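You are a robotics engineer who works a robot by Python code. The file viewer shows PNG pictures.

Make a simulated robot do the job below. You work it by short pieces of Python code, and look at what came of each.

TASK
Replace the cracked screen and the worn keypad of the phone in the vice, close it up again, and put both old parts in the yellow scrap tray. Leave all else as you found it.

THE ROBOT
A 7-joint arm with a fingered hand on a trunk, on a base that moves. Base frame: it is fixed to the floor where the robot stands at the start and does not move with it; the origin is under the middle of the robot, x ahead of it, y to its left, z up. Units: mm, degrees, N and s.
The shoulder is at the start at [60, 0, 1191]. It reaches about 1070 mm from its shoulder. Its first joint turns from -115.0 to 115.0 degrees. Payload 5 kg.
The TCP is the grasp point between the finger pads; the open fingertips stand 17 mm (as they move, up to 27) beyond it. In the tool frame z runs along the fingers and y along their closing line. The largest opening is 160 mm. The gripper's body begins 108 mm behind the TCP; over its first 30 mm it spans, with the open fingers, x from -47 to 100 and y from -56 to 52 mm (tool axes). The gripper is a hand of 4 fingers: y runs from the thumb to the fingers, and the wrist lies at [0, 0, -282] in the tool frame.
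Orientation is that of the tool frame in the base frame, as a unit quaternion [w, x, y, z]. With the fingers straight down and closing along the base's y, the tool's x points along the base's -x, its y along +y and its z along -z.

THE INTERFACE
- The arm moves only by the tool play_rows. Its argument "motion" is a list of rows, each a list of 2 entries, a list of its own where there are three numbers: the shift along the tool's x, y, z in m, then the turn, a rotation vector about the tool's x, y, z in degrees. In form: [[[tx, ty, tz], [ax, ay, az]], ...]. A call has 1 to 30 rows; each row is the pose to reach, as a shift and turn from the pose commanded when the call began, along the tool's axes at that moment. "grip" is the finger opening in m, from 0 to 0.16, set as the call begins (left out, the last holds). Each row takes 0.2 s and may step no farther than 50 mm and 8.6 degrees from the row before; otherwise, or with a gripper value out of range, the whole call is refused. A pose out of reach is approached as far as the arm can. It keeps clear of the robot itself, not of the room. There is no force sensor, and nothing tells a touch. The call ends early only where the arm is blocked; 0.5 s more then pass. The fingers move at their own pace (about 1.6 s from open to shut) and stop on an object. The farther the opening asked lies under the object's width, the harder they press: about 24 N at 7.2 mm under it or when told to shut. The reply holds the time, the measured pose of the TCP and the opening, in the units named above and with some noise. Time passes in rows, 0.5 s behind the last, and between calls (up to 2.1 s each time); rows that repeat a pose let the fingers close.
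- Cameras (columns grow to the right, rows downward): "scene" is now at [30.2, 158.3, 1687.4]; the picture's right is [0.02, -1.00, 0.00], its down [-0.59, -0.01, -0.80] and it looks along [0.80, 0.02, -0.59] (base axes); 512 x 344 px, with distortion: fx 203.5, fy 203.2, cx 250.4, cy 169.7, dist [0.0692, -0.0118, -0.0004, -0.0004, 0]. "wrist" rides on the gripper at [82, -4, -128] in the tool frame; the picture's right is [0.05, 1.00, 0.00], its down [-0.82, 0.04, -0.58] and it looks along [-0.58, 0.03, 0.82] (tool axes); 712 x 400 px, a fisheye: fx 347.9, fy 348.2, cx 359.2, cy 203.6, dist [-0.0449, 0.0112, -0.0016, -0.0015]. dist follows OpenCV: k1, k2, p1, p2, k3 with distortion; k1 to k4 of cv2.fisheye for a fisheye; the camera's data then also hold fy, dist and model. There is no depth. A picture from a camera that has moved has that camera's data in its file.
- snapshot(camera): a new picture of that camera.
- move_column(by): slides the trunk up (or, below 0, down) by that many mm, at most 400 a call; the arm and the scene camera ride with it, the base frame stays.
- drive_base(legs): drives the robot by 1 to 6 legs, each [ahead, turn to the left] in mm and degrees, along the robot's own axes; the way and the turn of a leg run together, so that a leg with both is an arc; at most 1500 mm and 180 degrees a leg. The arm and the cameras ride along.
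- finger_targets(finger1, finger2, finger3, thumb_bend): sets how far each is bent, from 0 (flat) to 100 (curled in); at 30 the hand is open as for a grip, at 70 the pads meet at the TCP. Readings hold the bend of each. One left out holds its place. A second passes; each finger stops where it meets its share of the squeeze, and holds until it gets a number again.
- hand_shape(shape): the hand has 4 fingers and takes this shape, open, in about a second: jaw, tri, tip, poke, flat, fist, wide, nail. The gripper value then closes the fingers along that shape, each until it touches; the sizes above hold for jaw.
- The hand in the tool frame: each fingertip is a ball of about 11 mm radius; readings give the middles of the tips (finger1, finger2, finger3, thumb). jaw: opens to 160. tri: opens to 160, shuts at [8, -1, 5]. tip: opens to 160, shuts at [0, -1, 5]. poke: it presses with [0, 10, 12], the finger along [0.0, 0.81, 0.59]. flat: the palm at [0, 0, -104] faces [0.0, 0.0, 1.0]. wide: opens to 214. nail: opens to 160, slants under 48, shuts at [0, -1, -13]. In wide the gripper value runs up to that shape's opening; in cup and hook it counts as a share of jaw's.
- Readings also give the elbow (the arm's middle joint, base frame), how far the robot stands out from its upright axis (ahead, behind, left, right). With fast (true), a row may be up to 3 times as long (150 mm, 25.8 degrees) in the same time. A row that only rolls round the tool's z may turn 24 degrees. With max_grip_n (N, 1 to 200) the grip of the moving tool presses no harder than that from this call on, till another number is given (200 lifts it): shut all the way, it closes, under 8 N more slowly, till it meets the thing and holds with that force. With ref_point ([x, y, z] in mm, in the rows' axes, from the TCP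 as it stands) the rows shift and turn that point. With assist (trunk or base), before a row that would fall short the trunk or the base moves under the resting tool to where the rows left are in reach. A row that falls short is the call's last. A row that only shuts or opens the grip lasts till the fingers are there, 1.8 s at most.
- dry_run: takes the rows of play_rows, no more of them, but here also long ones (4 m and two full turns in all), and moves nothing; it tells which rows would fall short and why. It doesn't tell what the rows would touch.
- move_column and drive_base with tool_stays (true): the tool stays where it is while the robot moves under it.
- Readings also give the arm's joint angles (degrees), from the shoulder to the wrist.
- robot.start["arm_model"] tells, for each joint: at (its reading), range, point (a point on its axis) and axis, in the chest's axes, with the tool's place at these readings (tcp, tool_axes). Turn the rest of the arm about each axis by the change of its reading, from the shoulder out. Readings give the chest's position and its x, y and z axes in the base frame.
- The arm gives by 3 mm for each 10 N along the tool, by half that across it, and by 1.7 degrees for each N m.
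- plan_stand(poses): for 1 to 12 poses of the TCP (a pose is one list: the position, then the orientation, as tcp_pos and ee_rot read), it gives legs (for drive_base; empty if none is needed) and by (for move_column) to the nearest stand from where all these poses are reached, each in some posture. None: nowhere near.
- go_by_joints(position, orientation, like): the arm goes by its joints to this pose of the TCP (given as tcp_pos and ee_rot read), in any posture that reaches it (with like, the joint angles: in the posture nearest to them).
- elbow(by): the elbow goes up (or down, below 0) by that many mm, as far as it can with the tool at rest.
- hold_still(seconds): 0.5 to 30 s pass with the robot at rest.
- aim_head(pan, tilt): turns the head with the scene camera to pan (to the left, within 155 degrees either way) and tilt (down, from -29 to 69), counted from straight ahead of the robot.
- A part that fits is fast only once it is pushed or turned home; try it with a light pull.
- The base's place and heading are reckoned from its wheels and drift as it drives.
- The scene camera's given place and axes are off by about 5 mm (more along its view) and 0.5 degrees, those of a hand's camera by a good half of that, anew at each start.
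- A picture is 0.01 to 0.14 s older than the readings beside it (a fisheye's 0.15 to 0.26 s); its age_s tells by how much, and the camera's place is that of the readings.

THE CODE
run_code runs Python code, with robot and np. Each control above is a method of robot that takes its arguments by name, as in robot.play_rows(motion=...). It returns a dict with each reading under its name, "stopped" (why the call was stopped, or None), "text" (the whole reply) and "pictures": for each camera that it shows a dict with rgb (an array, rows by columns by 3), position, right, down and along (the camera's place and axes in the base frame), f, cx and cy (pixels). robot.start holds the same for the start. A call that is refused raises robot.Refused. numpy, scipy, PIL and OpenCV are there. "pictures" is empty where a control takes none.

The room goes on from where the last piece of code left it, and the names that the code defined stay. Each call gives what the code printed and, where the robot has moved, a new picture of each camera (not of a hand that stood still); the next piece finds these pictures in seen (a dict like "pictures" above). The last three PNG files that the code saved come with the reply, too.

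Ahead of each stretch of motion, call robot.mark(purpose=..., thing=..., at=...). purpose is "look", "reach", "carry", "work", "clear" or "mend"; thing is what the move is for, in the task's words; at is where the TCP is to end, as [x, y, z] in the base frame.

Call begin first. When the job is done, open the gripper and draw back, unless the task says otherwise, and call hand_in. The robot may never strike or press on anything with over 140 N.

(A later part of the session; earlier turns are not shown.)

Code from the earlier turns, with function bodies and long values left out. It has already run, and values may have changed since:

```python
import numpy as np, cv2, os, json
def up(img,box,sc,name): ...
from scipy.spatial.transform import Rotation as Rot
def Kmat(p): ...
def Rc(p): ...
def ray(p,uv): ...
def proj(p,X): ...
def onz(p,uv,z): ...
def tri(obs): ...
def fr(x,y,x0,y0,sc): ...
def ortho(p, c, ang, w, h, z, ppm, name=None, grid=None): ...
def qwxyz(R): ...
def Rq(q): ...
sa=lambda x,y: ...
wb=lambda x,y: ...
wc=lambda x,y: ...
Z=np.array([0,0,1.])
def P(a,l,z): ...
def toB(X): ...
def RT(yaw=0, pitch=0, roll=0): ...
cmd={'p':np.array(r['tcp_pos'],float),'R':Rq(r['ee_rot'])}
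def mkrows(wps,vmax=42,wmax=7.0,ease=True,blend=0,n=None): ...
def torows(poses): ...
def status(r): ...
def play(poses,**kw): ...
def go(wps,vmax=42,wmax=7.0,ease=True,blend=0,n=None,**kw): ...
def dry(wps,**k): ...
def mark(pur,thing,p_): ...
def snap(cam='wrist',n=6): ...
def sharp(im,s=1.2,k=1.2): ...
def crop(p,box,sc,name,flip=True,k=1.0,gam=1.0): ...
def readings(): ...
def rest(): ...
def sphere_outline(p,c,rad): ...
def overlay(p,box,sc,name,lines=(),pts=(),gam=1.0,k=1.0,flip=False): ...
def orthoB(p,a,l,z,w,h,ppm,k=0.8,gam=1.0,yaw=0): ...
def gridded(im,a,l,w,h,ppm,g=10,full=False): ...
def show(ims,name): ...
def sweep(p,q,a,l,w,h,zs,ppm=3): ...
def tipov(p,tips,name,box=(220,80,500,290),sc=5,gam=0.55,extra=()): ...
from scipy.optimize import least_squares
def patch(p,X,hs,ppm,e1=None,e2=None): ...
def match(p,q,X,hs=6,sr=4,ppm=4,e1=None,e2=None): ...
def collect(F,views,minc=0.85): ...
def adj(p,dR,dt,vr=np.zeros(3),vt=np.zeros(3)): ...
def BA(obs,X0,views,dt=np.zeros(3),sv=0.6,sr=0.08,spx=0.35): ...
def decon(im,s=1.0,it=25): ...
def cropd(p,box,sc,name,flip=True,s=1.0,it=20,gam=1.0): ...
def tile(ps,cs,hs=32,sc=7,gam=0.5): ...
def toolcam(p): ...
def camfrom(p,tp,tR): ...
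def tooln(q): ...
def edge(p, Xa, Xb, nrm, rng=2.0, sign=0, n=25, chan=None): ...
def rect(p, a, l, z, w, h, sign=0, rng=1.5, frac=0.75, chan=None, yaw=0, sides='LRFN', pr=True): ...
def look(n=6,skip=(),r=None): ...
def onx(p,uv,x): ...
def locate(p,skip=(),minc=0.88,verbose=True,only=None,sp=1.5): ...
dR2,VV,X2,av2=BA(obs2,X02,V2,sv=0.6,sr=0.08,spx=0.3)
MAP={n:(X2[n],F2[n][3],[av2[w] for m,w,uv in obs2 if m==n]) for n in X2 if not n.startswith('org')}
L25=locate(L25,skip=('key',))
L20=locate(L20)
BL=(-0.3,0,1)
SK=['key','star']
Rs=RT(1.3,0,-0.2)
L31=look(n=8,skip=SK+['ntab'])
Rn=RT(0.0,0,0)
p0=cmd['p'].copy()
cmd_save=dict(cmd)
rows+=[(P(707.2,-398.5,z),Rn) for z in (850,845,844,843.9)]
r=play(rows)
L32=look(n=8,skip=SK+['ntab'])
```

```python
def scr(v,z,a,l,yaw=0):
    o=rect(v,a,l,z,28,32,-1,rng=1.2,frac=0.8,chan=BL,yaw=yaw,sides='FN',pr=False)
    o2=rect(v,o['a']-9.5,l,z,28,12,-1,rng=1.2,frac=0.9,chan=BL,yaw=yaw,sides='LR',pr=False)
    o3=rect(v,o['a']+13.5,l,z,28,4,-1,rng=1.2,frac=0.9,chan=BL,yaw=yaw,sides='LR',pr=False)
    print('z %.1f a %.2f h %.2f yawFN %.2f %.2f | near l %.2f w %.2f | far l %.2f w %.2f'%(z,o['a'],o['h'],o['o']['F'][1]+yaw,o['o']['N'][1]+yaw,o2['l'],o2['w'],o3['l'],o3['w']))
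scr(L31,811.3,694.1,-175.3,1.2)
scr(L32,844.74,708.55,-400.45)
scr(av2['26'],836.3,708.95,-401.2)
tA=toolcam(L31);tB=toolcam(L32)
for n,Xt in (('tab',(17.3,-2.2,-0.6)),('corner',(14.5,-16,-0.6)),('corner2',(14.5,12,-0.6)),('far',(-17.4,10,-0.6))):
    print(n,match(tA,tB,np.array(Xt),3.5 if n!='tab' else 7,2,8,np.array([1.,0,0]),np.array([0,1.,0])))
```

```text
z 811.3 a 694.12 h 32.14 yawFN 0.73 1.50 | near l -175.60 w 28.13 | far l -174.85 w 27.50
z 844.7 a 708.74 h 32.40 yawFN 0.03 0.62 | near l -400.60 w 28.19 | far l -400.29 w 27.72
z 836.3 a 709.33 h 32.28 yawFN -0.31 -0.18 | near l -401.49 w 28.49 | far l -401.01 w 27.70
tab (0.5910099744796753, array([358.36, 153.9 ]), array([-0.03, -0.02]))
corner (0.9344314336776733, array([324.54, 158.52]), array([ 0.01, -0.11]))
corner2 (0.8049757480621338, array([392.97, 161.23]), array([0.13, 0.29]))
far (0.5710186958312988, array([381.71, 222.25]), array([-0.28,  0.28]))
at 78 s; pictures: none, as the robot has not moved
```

```python
Rn=RT(-0.15,0,-0.1)
r=play([(P(707.6,-399.0,z),Rn) for z in (841,838.8,837.2,836,835.3,835.2)])
L33=look(n=8,skip=SK+['ntab'])
scr(L33,836.3,709.1,-401)
overlay(L33,(280,100,430,250),7,'a.png',gam=0.7)
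```

```text
t 79.7 stopped None tcp(bench) [ 708.24 -399.21  835.7 ] err [ 0.64 -0.21  0.5 ] rot err [ 0.21 -0.02  0.16] gap 24.8 nail bend [27.0, 70.0, 27.0, 53.0]
   tips [[29.8, 94.1, 3.8], [0.5, 22.2, -12.0], [-29.9, 94.3, 5.2], [-0.2, -27.6, -13.8]] joints [2.9, 41.6, 1.9, 112.7, -10.3, 29.8, -95.6] chest [284.5, -318.1, 1191.1]
located tcp [ 708.14 -399.12  836.08] rpy [ 0.11 -0.08 -0.06] vs reading [-0.1   0.1   0.38] [ 0.02 -0.09 -0.  ] n 32 med/max px 0.07 0.40 []
   located - cmd [ 0.54 -0.12  0.88]
z 836.3 a 709.86 h 32.18 yawFN -0.08 0.56 | near l -401.28 w 28.29 | far l -400.97 w 27.67
at 80 s; pictures: scene, wrist, a.png
```

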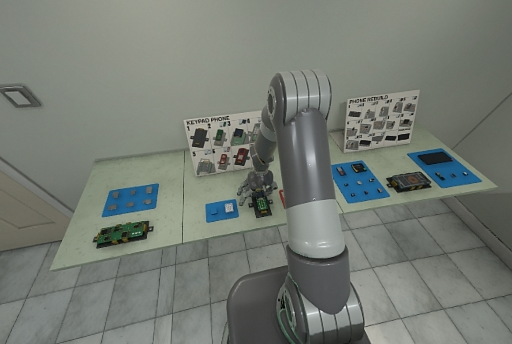

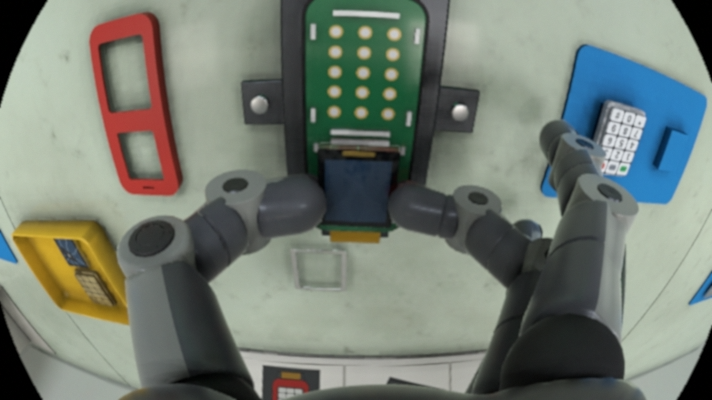

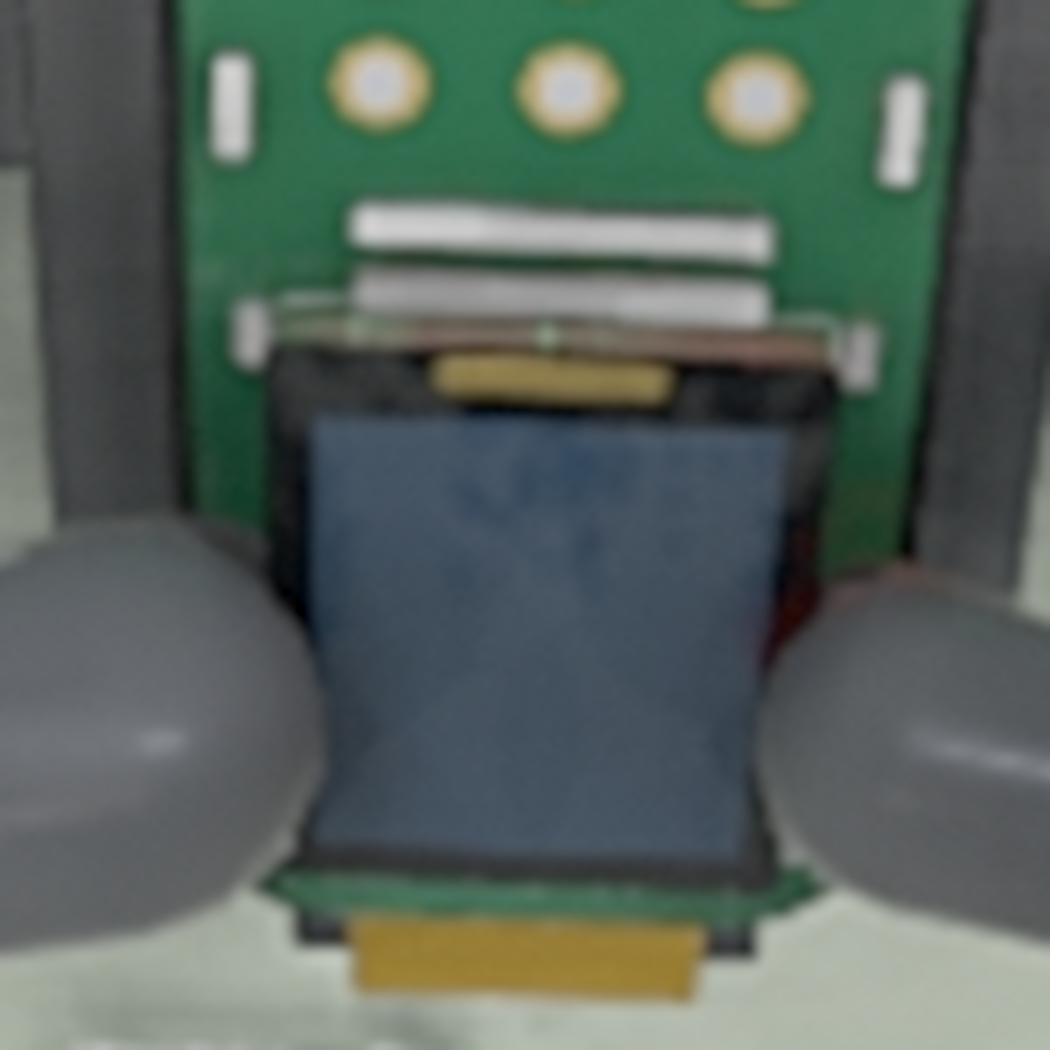

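```python
mark('work','new screen',P(707.5,-399,835))
r=play([(P(707.2,-398.95,z),Rn) for z in (834.4,833.4,832.6,832.5)])
L34=look(n=8,skip=SK+['ntab'])
scr(L34,836.3,709.1,-401)
overlay(L34,(280,100,430,250),7,'a.png',gam=0.7)
overlay(av2['26'],(280,100,430,250),7,'b.png',gam=0.7)
```

```text
t 80.6 stopped None tcp(bench) [ 708.09 -399.05  834.3 ] err [ 0.89 -0.1   1.8 ] rot err [ 0.19 -0.13  0.16] gap 25.1 nail bend [27.0, 70.0, 27.0, 53.0]
   tips [[29.8, 94.1, 3.8], [0.5, 22.2, -12.0], [-29.9, 94.3, 5.2], [-0.2, -27.6, -13.8]] joints [2.8, 41.7, 1.9, 112.7, -10.3, 29.6, -95.4] chest [284.2, -318.2, 1191.2]
located tcp [ 707.7  -399.06  834.88] rpy [ 0.09 -0.12 -0.07] vs reading [-0.39 -0.01  0.58] [ 0.04 -0.02 -0.02] n 32 med/max px 0.05 0.38 []
   located - cmd [ 0.5  -0.11  2.38]
z 836.3 a 708.90 h 32.27 yawFN 1.05 0.43 | near l -401.15 w 28.19 | far l -400.70 w 27.52
at 81 s; pictures: scene, wrist, a.png, b.png
```

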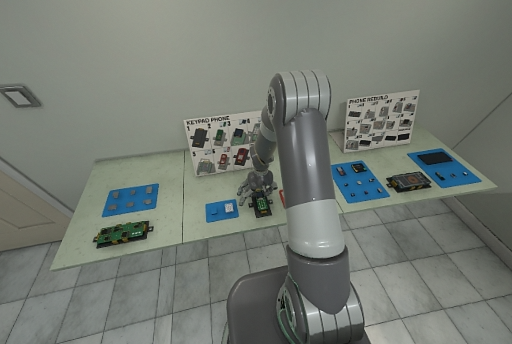

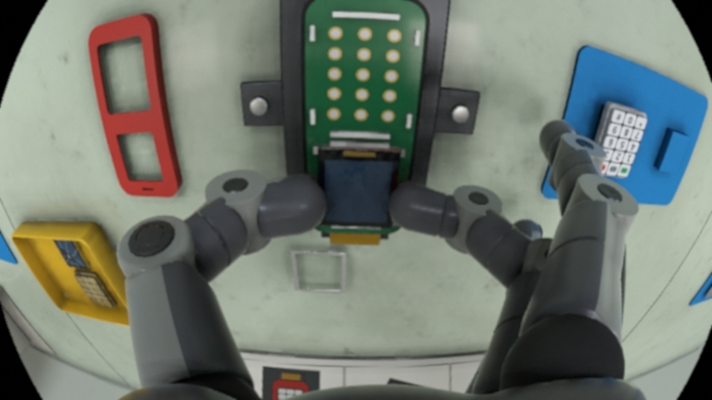

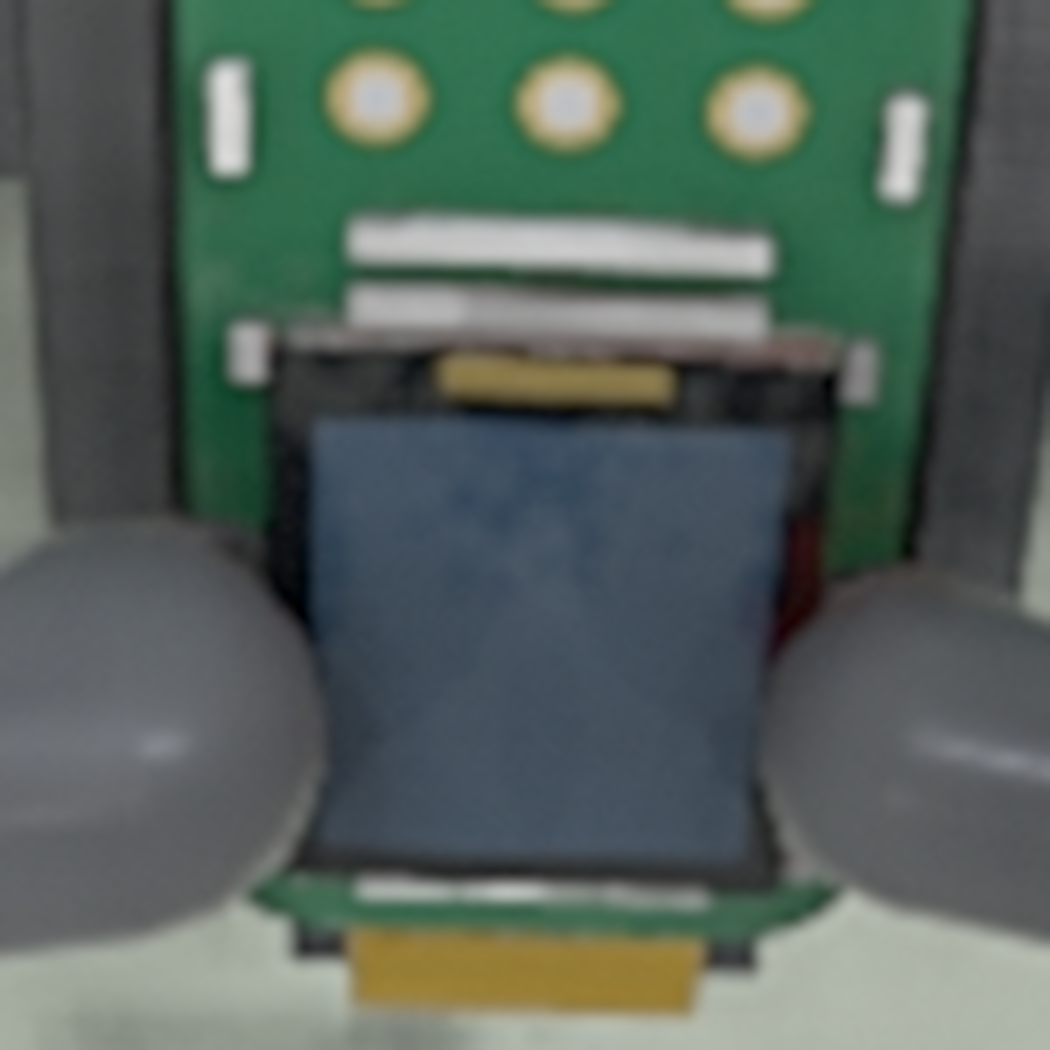

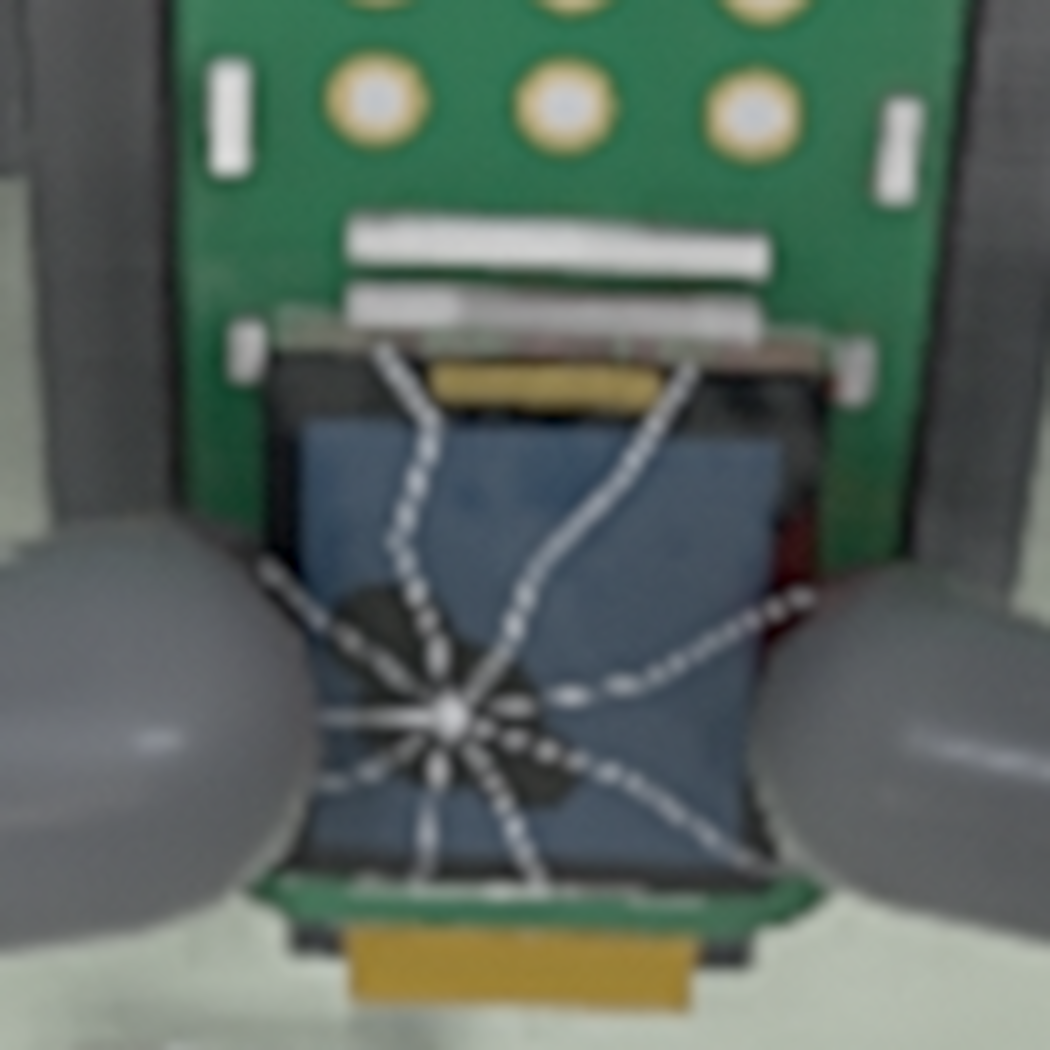

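```python
r=play([(P(707.2,-398.95,z),Rn) for z in (831.3,831.3,834,836,836.5,836.5)])
L35=look(n=8,skip=SK+['ntab'])
scr(L35,836.3,709.1,-401)
overlay(L35,(280,100,430,250),7,'a.png',gam=0.7)
```

```text
t 81.9 stopped None tcp(bench) [ 708.24 -398.36  836.8 ] err [1.04 0.59 0.3 ] rot err [ 0.21 -0.02  0.16] gap 24.9 nail bend [27.0, 70.0, 27.0, 53.0]
   tips [[29.8, 94.1, 3.8], [0.5, 22.2, -12.0], [-29.9, 94.3, 5.2], [-0.2, -27.6, -13.8]] joints [2.9, 41.5, 2.0, 112.7, -10.3, 29.9, -95.5] chest [284.6, -318.1, 1191.1]
located tcp [ 707.75 -398.98  835.73] rpy [ 0.09 -0.07 -0.04] vs reading [-0.5  -0.62 -1.07] [-0.01 -0.06 -0.  ] n 32 med/max px 0.06 0.26 []
   located - cmd [ 0.55 -0.03 -0.77]
z 836.3 a 709.39 h 32.35 yawFN 0.38 0.33 | near l -401.09 w 28.32 | far l -400.69 w 27.58
at 82 s; pictures: scene, wrist, a.png
```

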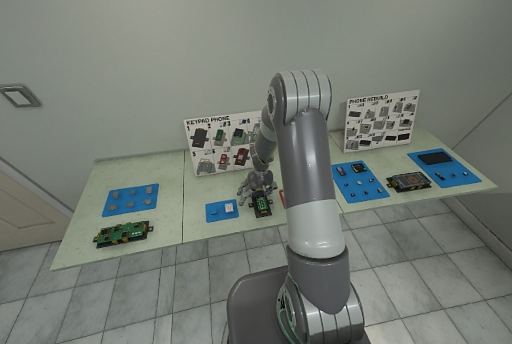

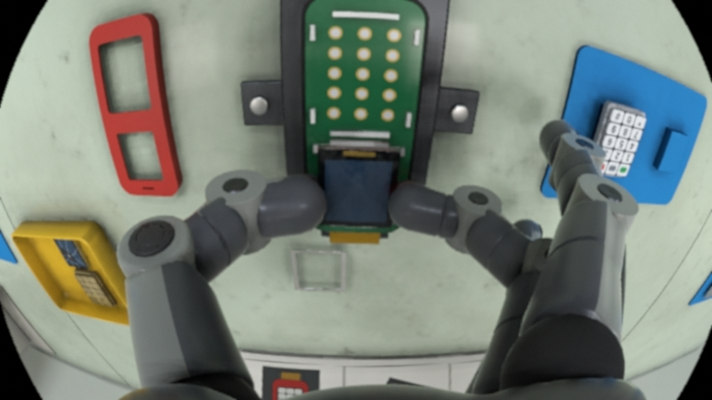

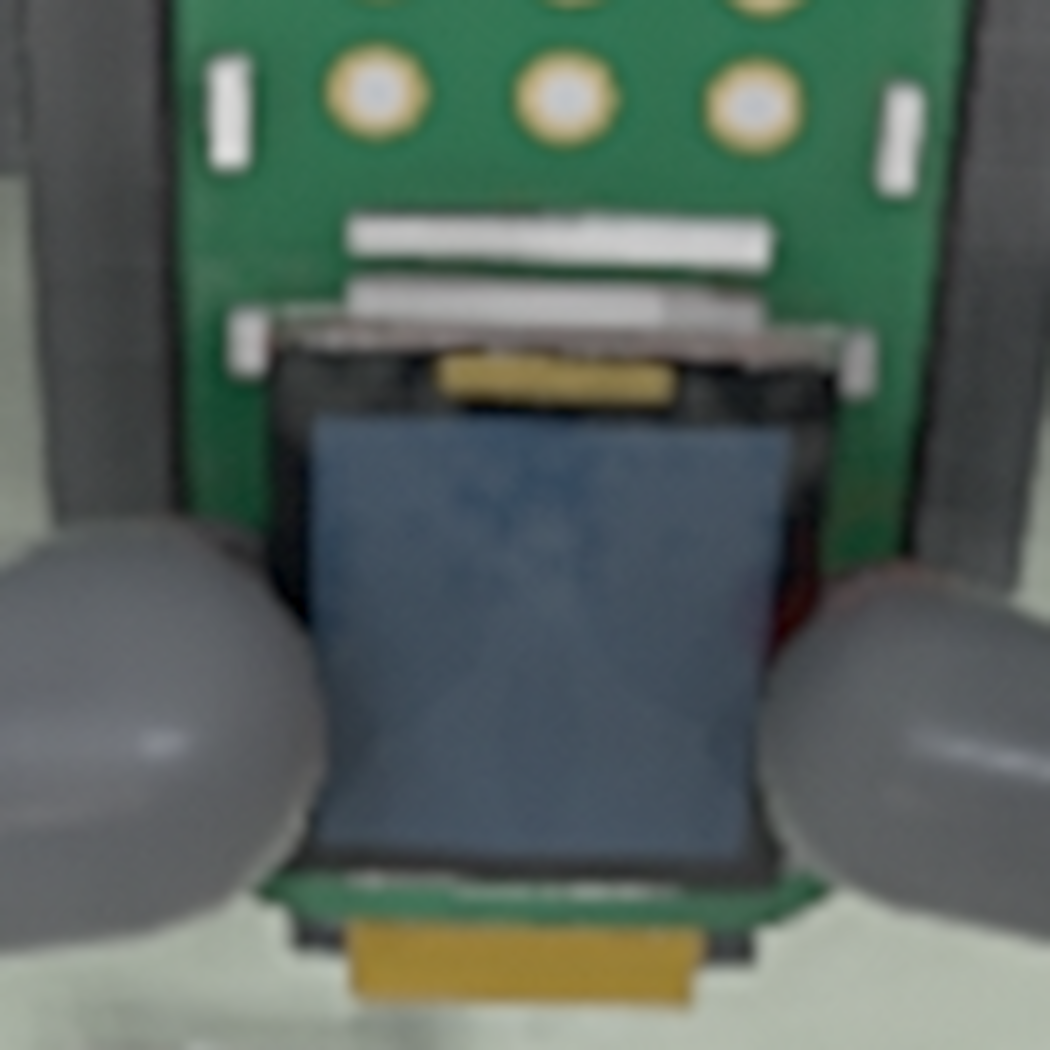

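```python
r=rest()
L36=look(n=8,skip=SK+['ntab'])
scr(L36,836.3,709.1,-401)
overlay(L36,(280,100,430,250),7,'a.png',gam=0.7)
```

```text
t 82.4 stopped None tcp(bench) [ 708.28 -398.27  836.8 ] err [1.08 0.68 0.3 ] rot err [ 0.21 -0.02  0.16] gap 24.9 nail bend [27.0, 70.0, 27.0, 53.0]
   tips [[29.8, 94.1, 3.8], [0.5, 22.2, -12.0], [-29.9, 94.3, 5.2], [-0.2, -27.6, -13.8]] joints [2.9, 41.5, 2.0, 112.7, -10.3, 29.9, -95.5] chest [284.6, -318.1, 1191.1]
located tcp [ 707.83 -398.91  836.32] rpy [ 0.11 -0.07 -0.04] vs reading [-0.45 -0.65 -0.48] [ 0.01 -0.07 -0.  ] n 32 med/max px 0.06 0.30 []
   located - cmd [ 0.63  0.04 -0.18]
z 836.3 a 709.76 h 32.27 yawFN 0.12 0.34 | near l -401.01 w 28.44 | far l -400.63 w 27.74
at 82 s; pictures: scene, wrist, a.png
```

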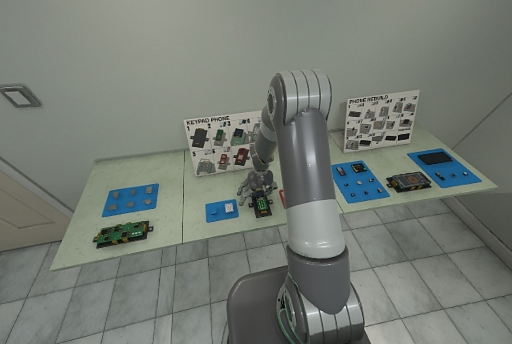

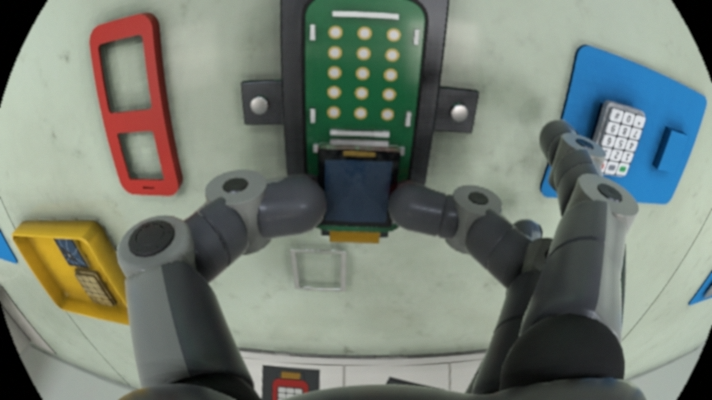

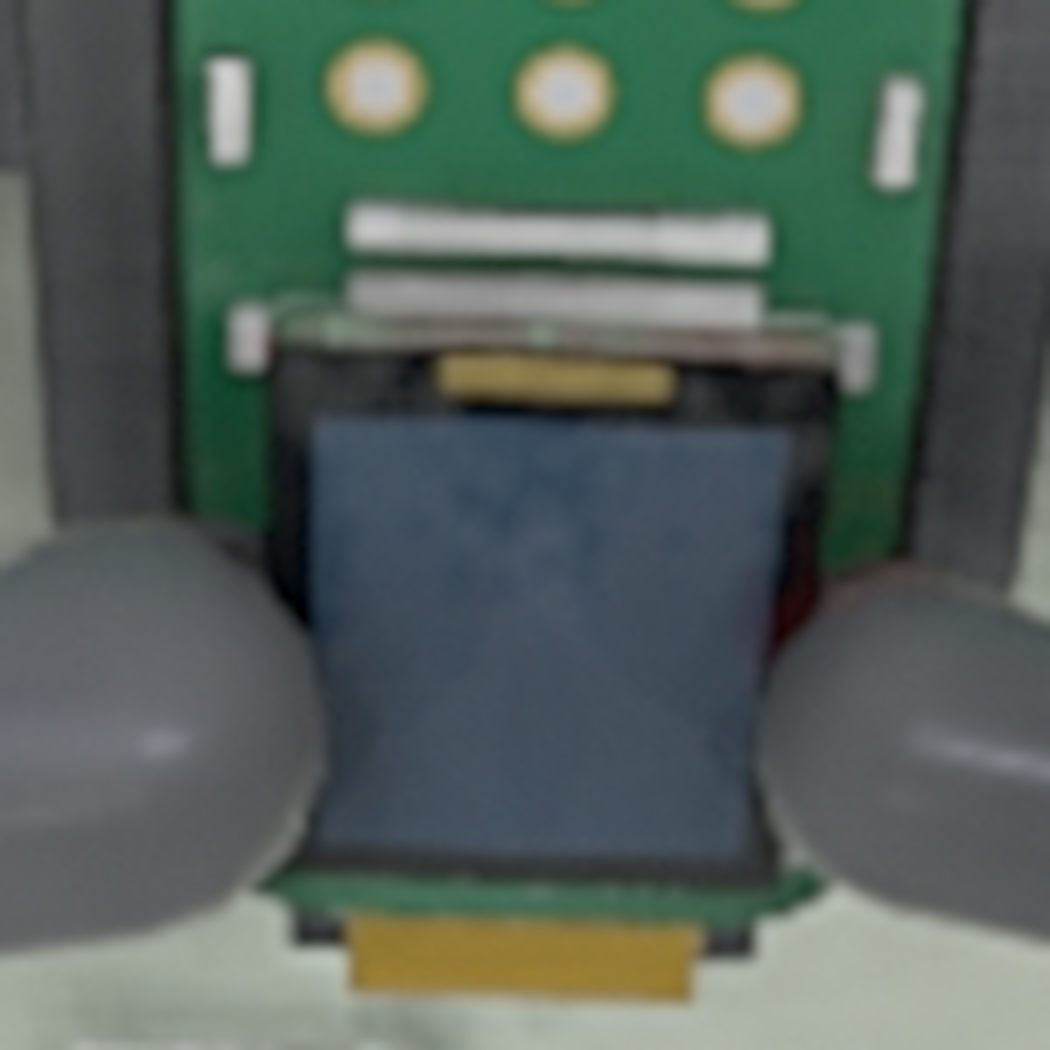

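```python
r=play([(P(707.15,-398.95,z),Rn) for z in (835,833.5,833.5,834.5)])
mark('clear','new screen',P(707,-399,860))
r=play([(P(707.15,-398.95,z),Rn) for z in (834.8,835.2)],grip=0.040)
L37=look(n=8,skip=SK+['ntab'])
for z in (835.5,836.3): scr(L37,z,709.1,-401)
overlay(L37,(280,100,430,250),7,'a.png',gam=0.7)
```

```text
t 83.4 stopped None tcp(bench) [ 708.04 -398.61  834.6 ] err [0.89 0.34 0.1 ] rot err [ 0.21 -0.02  0.16] gap 24.7 nail bend [27.0, 70.0, 27.0, 53.0]
   tips [[29.8, 94.1, 3.8], [0.5, 22.2, -12.0], [-29.9, 94.3, 5.2], [-0.2, -27.6, -13.8]] joints [3.0, 41.7, 2.0, 112.7, -10.3, 29.7, -95.5] chest [284.5, -318.1, 1191.1]
t 85.0 stopped None tcp(bench) [ 708.08 -398.51  834.3 ] err [ 0.93  0.44 -0.9 ] rot err [ 0.21 -0.02  0.16] gap 39.5 nail bend [1.0, 64.0, 1.0, 50.0]
   tips [[30.3, 124.9, -14.9], [0.3, 31.0, -12.5], [-30.5, 124.1, -14.6], [-0.1, -32.9, -14.2]] joints [3.0, 41.7, 2.0, 112.7, -10.3, 29.7, -95.5] chest [284.5, -318.1, 1191.1]
located tcp [ 707.87 -399.16  834.93] rpy [ 0.13 -0.08 -0.05] vs reading [-0.21 -0.65  0.63] [ 0.03 -0.03 -0.01] n 28 med/max px 0.06 0.40 []
   located - cmd [ 0.72 -0.21 -0.27]
z 835.5 a 709.58 h 32.36 yawFN 0.73 0.68 | near l -401.25 w 28.27 | far l -401.31 w 28.56
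z 836.3 a 709.08 h 32.23 yawFN 1.04 0.69 | near l -401.26 w 28.09 | far l -401.33 w 28.38
at 85 s; pictures: scene, wrist, a.png
```

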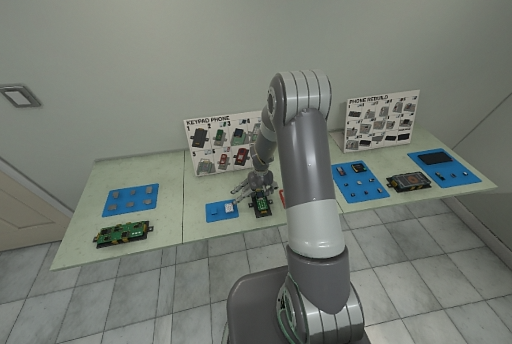

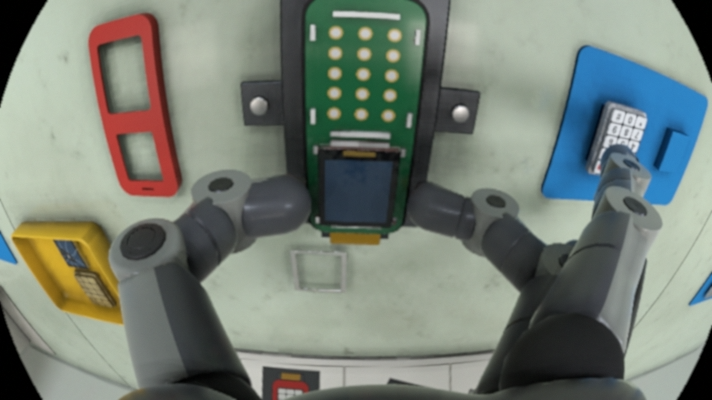

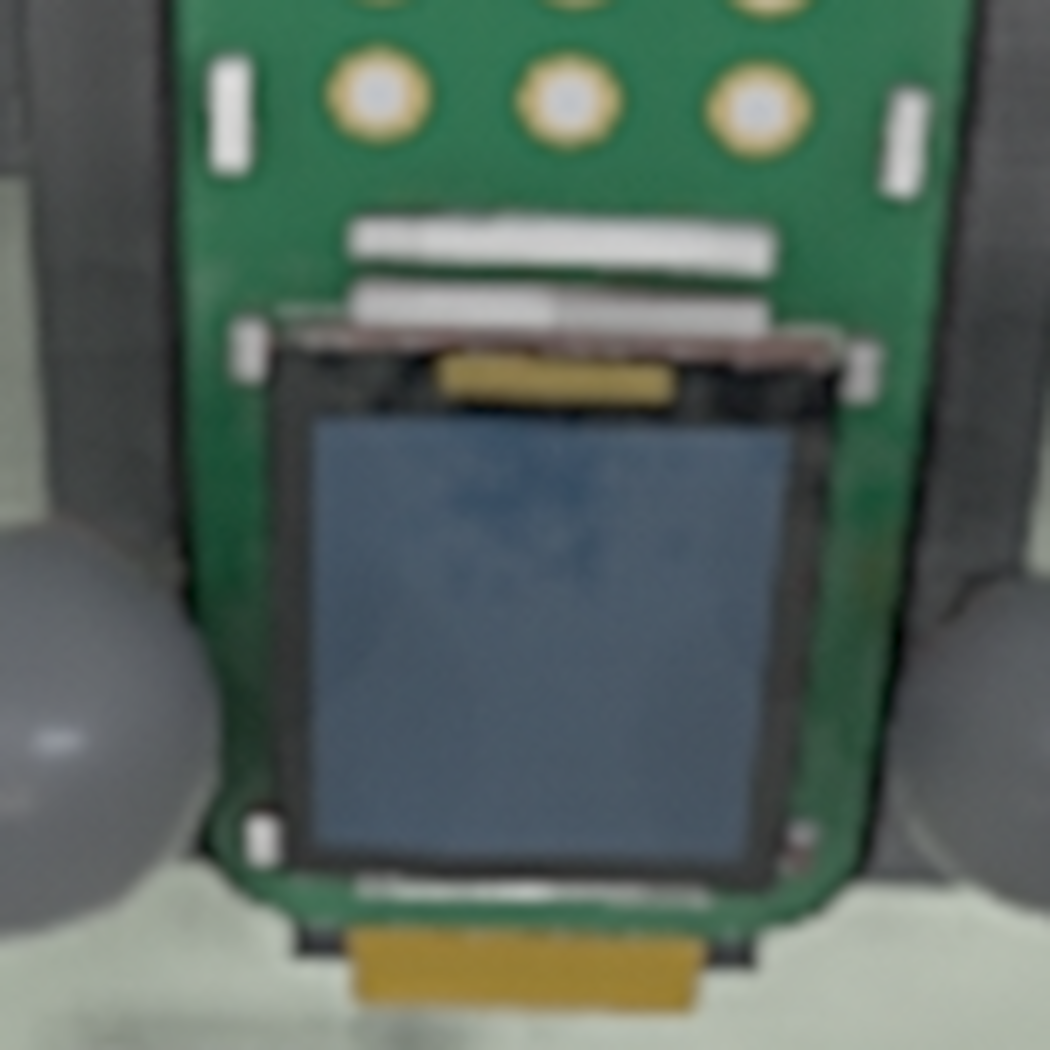

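```python
mark('reach','new keypad',P(680.5,-245.3,812.6))
Rk=RT(-0.1,0,-0.1)
rows=mkrows([(P(706,-397,856),Rn),(P(698,-350,864),Rn),(P(681,-255,850),Rk),(P(679.6,-244.85,836),Rk)],vmax=36,blend=0.45)
rows=rows[:-1]+[(P(679.6,-244.85,z),Rk) for z in (830,821,815.5,813.2,812.75,812.75)]
r=play(rows)
L38=look(n=8,skip=SK+['ntab'])
overlay(L38,(250,100,470,260),6,'a.png',gam=0.8)
```

```text
t 87.5 stopped None tcp(bench) [ 679.8  -243.71  814.  ] err [0.2  1.14 1.25] rot err [ 0.21 -0.02  0.11] gap 39.8 nail bend [1.0, 64.0, 3.0, 50.0]
   tips [[30.3, 124.9, -14.9], [0.3, 31.0, -12.5], [-29.6, 122.6, -13.5], [-0.1, -32.9, -14.2]] joints [-16.6, 44.2, 0.6, 112.7, -7.6, 26.7, -77.9] chest [284.5, -318.0, 1190.7]
located tcp [ 680.12 -245.1   812.84] rpy [ 0.1  -0.07 -0.06] vs reading [ 0.32 -1.39 -1.16] [ 0.01 -0.05 -0.02] n 29 med/max px 0.14 1.44 ['mnl', 'mnr', 'ribn']
   located - cmd [ 0.52 -0.25  0.09]
at 88 s; pictures: scene, wrist, a.png
```

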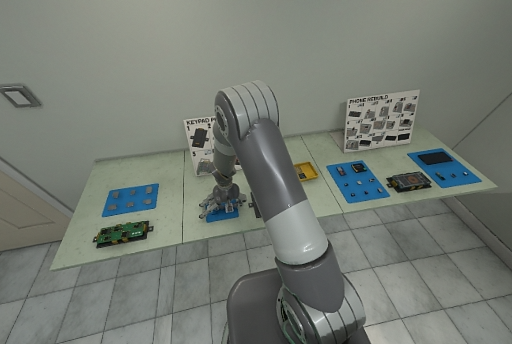

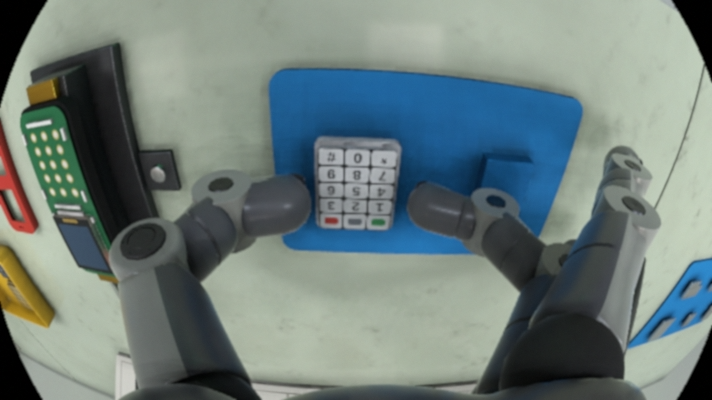

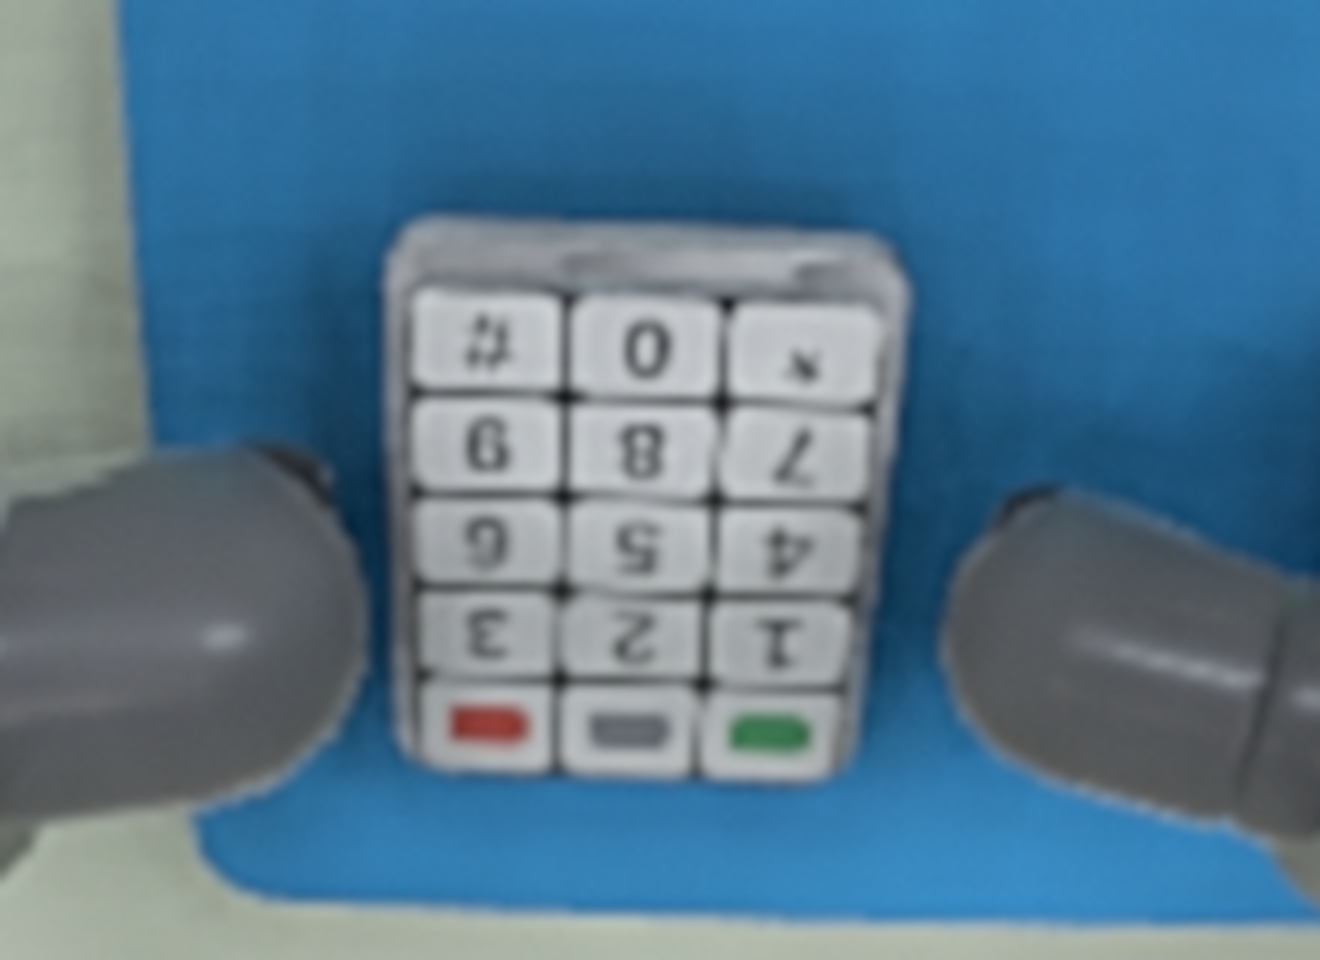

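```python
r=play([(cmd['p'],cmd['R'])]*2,grip=0.0,max_grip_n=10)
L39=look(n=4,skip=SK+['ntab','nk'])
mark('carry','new keypad',P(657,-398.6,836.9))
Rn=RT(0.0,0,-0.1);p0=cmd['p'].copy()
rows=[(p0+Z*d,Rk) for d in (3,9,18)]
cmd_save=dict(cmd);cmd['p']=rows[-1][0]
rows+=mkrows([(P(678,-255,862),Rk),(P(660,-375,868),Rn),(P(656.6,-398.4,858),Rn)],vmax=34,blend=0.5,ease=False)
cmd.update(cmd_save)
rows+=[(P(656.6,-398.4,z),Rn) for z in (850,845.5,844.5,844.5)]
r=play(rows)
SK=['key','star','ntab','nk']
L40=look(n=8,skip=SK+['dome'])
overlay(L40,(280,90,430,260),7,'a.png',gam=0.8)
# keypad pose from its own features
def objpose(p,names,T0,yaw0=0,srs=(3,1.5)):
    Xs=np.array([MAP[n][0] for n in names]);C=Xs.mean(0)
    x=np.r_[T0-C,0,0,yaw0]
    for sr in srs:
        R_=Rot.from_rotvec(np.radians(x[3:])).as_matrix()
        q=dict(p);q['position']=C+R_.T@(p['position']-C-x[:3]);q['right'],q['down'],q['along']=(R_.T@Rc(p)).T
        ms=[match(L38,q,X_,4.5,sr) for X_ in Xs];ok=[m[0]>0.8 for m in ms];uv=np.array([m[1] for m,o in zip(ms,ok) if o])
        f=lambda x:np.r_[((proj(p,C+x[:3]+(Xs[ok]-C)@Rot.from_rotvec(np.radians(x[3:])).as_matrix().T)-uv)/0.1).ravel(),x[3:5]/1.5]
        sol=least_squares(f,x,loss='soft_l1');x=sol.x
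    print('obj centre',toB(C+x[:3]),'rot',toB(x[3:]),'n',sum(ok),'rms px %.2f'%(np.sqrt(np.mean(sol.fun[:-2]**2))*0.1))
    return C+x[:3],x[3:]
KN=['nk%d%d'%(i,j) for i in range(4) for j in range(2)]
objpose(L38,KN,P(679.28,-247.42,815.4));objpose(L39,KN,P(679.28,-247.42,815.4))
objpose(L40,KN,L40['tp']+P(-0.85,-2.3,2.55))
```

```text
t 89.2 stopped None tcp(bench) [ 679.67 -243.76  814.1 ] err [0.07 1.09 1.35] rot err [ 0.21 -0.02  0.11] gap 26.1 nail bend [17.0, 69.0, 18.0, 52.0]
   tips [[30.6, 107.1, -0.7], [-0.5, 22.9, -10.3], [-30.1, 104.4, -0.4], [0.4, -27.9, -14.2]] joints [-16.6, 44.2, 0.6, 112.7, -7.6, 26.7, -77.9] chest [284.5, -318.0, 1190.7]
located tcp [ 679.96 -245.29  812.52] rpy [ 0.18 -0.08 -0.02] vs reading [ 0.29 -1.52 -1.58] [ 0.09 -0.06  0.03] n 20 med/max px 0.19 1.10 ['mnr']
   located - cmd [ 0.36 -0.44 -0.23]
t 92.0 stopped None tcp(bench) [ 658.41 -399.16  844.5 ] err [ 1.81 -0.76  0.  ] rot err [-0.13  0.04  0.01] gap 26.0 nail bend [27.0, 69.0, 27.0, 52.0]
   tips [[29.9, 95.1, 4.4], [-0.5, 22.9, -10.3], [-29.3, 95.1, 4.8], [0.4, -27.9, -14.2]] joints [3.0, 36.6, 2.2, 122.1, -10.4, 24.8, -92.6] chest [284.5, -318.0, 1190.7]
located tcp [ 657.83 -398.68  845.  ] rpy [-0.2   0.05  0.03] vs reading [-0.57  0.48  0.5 ] [0.04 0.01 0.04] n 8 med/max px 0.11 0.43 []
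   located - cmd [ 1.23 -0.28  0.5 ]
obj centre [ 679.27 -247.42  815.4 ] rot [ 0.01 -0.    0.01] n 8 rms px 0.00
obj centre [ 679.44 -247.59  815.4 ] rot [ 1.15 -0.13 -0.15] n 8 rms px 0.07
obj centre [ 657.32 -400.96  847.93] rot [ 0.72  0.07 -0.1 ] n 8 rms px 0.06
at 92 s; pictures: scene, wrist, a.png
```

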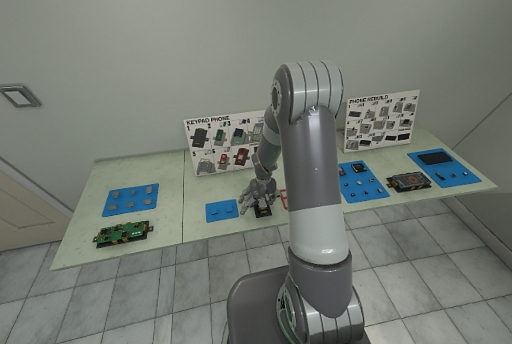

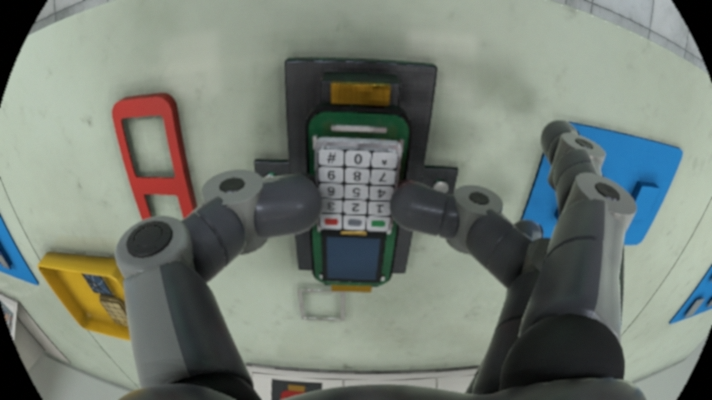

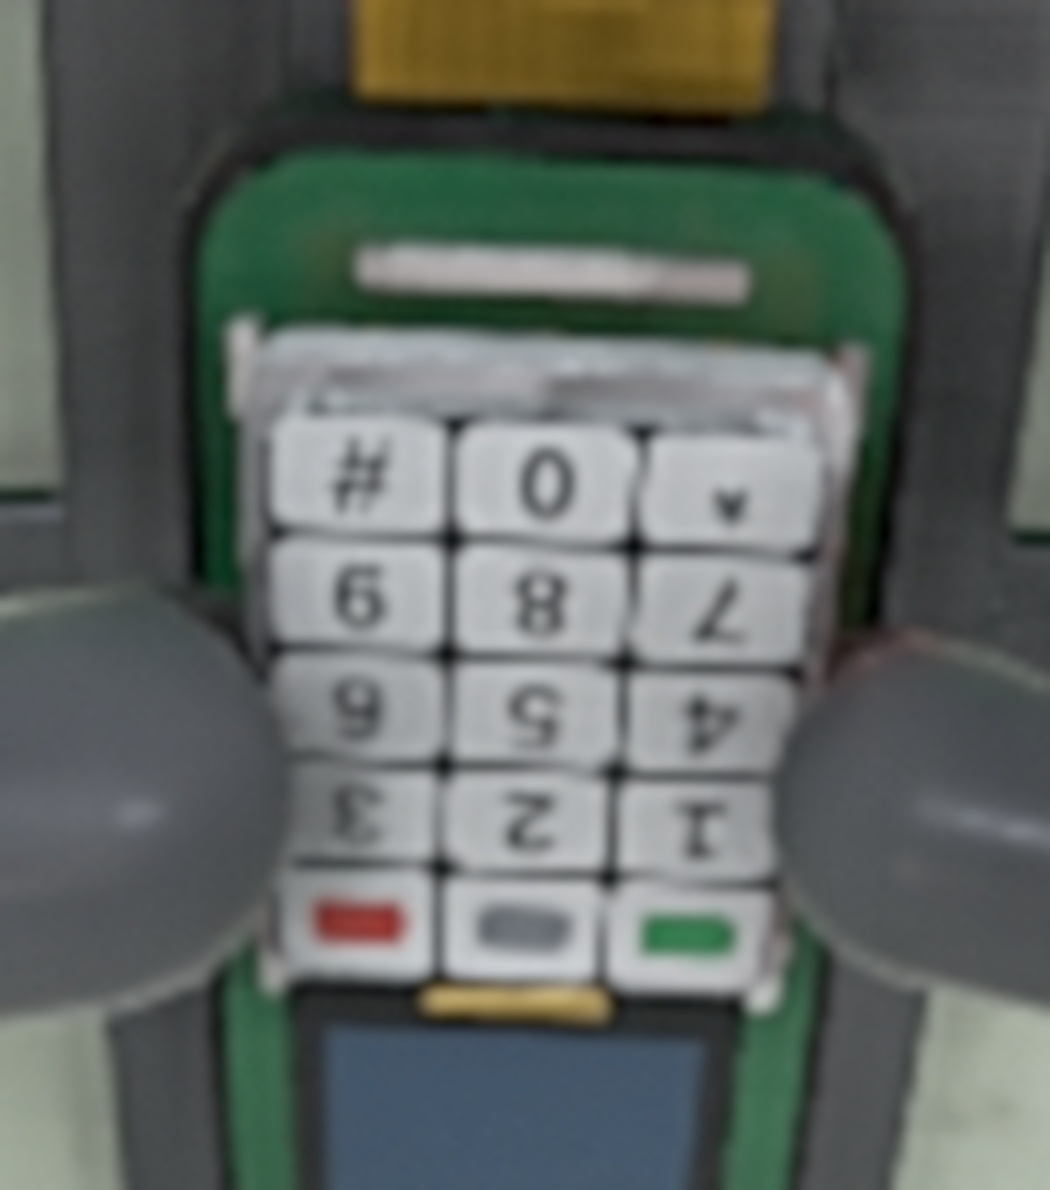

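```python
for ref in ('21','22'):
  for n,c,hs in (('rib R',(633.7,-412.4,834.2),2.5),('rib L',(633.7,-390.4,834.2),2.5),('pcb R',(629,-418,832.3),4),('pcb L',(629,-383.5,832.3),4),('jaw R',(615,-412,825),4),('jaw L',(615,-389,825),4),('vice R',(610,-437,804),4),('vice L',(610,-363,804),4),('far jaw R',(746,-412,826),3),('far jaw L',(746,-389.5,826),3)):
    c_,uv,off=match(av2[ref],L40,P(*c),hs,2,8)
    print(ref,n,round(c_,2),None if off is None else (round(-off[1],2),round(-off[0],2)))
scr(L40,835.9,709.3,-401.2);scr(L37,835.9,709.3,-401.2);scr(L38,835.9,709.3,-401.2)
```

```text
21 rib R 0.91 (np.float64(-0.06), np.float64(0.09))
21 rib L 0.89 (np.float64(0.08), np.float64(-0.27))
21 pcb R 0.95 (np.float64(0.03), np.float64(-0.06))
21 pcb L 0.96 (np.float64(0.23), np.float64(-0.2))
21 jaw R 0.97 (np.float64(0.66), np.float64(-0.48))
21 jaw L 0.92 (np.float64(0.04), np.float64(-0.07))
21 vice R 0.99 (np.float64(0.17), np.float64(-0.17))
21 vice L 0.99 (np.float64(0.29), np.float64(-0.12))
21 far jaw R 0.91 (np.float64(-0.12), np.float64(0.24))
21 far jaw L 0.99 (np.float64(-0.02), np.float64(-0.35))
22 rib R 0.98 (np.float64(0.11), np.float64(0.35))
22 rib L 0.97 (np.float64(0.18), np.float64(-0.33))
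22 pcb R 0.96 (np.float64(-0.11), np.float64(0.48))
22 pcb L 0.96 (np.float64(0.11), np.float64(-0.06))
22 jaw R 0.99 (np.float64(0.24), np.float64(-0.39))
22 jaw L 0.95 (np.float64(0.22), np.float64(0.04))
22 vice R 0.99 (np.float64(-0.16), np.float64(0.01))
22 vice L 0.99 (np.float64(0.22), np.float64(-0.04))
22 far jaw R 0.89 (np.float64(-0.13), np.float64(-0.48))
22 far jaw L 0.99 (np.float64(0.34), np.float64(-0.35))
z 835.9 a 709.64 h 32.07 yawFN -1.13 -0.65 | near l -401.29 w 28.16 | far l -401.30 w 28.08
z 835.9 a 709.35 h 32.32 yawFN 1.03 0.64 | near l -401.26 w 28.18 | far l -401.32 w 28.47
z 835.9 a 709.43 h 32.17 yawFN -0.33 0.35 | near l -401.61 w 27.84 | far l -401.66 w 27.64
at 92 s; pictures: none, as the robot has not moved
```

```python
Rn=RT(0.2,0,-0.4)
r=play([(P(655.7,-398.35,z),Rn) for z in (841.5,839.6,839.3,839.3)])
L41=look(n=8,skip=SK+['dome'])
c,rot=objpose(L41,KN,L41['tp']+P(-0.5,-2.3,2.9))
err=toB(c)[:2]-np.array([656.25,-400.88]);print('err',err)
if np.abs(err).max()<0.9:
    a_,l_=toB(cmd['p'])[:2]-err*0.8
    r=play([(P(a_,l_,z),Rn) for z in (838.6,837.2,836,835,834.6,834.6)])
    L42=look(n=8,skip=SK+['dome'])
    objpose(L42,KN,L42['tp']+P(-0.5,-2.3,2.9))
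    overlay(L42,(280,100,430,260),7,'a.png',gam=0.8)
    overlay(av2['21'],(280,100,430,260),7,'b.png',gam=0.8)
```

```text
t 92.9 stopped None tcp(bench) [ 655.56 -399.05  839.  ] err [-0.14 -0.7  -0.3 ] rot err [ 0.17  0.04 -0.31] gap 26.0 nail bend [27.0, 69.0, 27.0, 52.0]
   tips [[29.9, 95.1, 4.4], [-0.5, 22.9, -10.3], [-29.3, 95.1, 4.8], [0.4, -27.9, -14.2]] joints [2.9, 37.2, 2.1, 122.1, -10.3, 24.0, -92.3] chest [284.5, -318.1, 1190.7]
located tcp [ 656.4  -398.38  839.41] rpy [-0.24  0.   -0.02] vs reading [0.84 0.67 0.41] [-0.03 -0.05  0.07] n 6 med/max px 0.09 0.34 []
   located - cmd [ 0.7  -0.03  0.11]
obj centre [ 655.89 -400.66  842.32] rot [ 0.68  0.01 -0.14] n 8 rms px 0.06
err [-0.36  0.22]
t 94.2 stopped None tcp(bench) [ 657.54 -398.62  834.  ] err [ 1.56 -0.09 -0.6 ] rot err [ 0.15 -0.07 -0.08] gap 26.1 nail bend [27.0, 69.0, 27.0, 52.0]
   tips [[29.9, 95.1, 4.4], [-0.4, 23.3, -11.8], [-29.3, 95.1, 4.8], [0.4, -27.9, -14.2]] joints [2.9, 37.8, 2.1, 121.9, -10.3, 23.5, -92.1] chest [284.4, -318.1, 1190.7]
located tcp [ 657.38 -398.29  836.03] rpy [-0.25 -0.12  0.06] vs reading [-0.16  0.33  2.03] [-0.02 -0.08 -0.02] n 6 med/max px 0.09 0.36 []
   located - cmd [1.4  0.24 1.43]
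obj centre [ 656.94 -400.47  839.39] rot [ 0.13 -0.02 -0.06] n 8 rms px 0.10
at 94 s; pictures: scene, wrist, a.png, b.png
```

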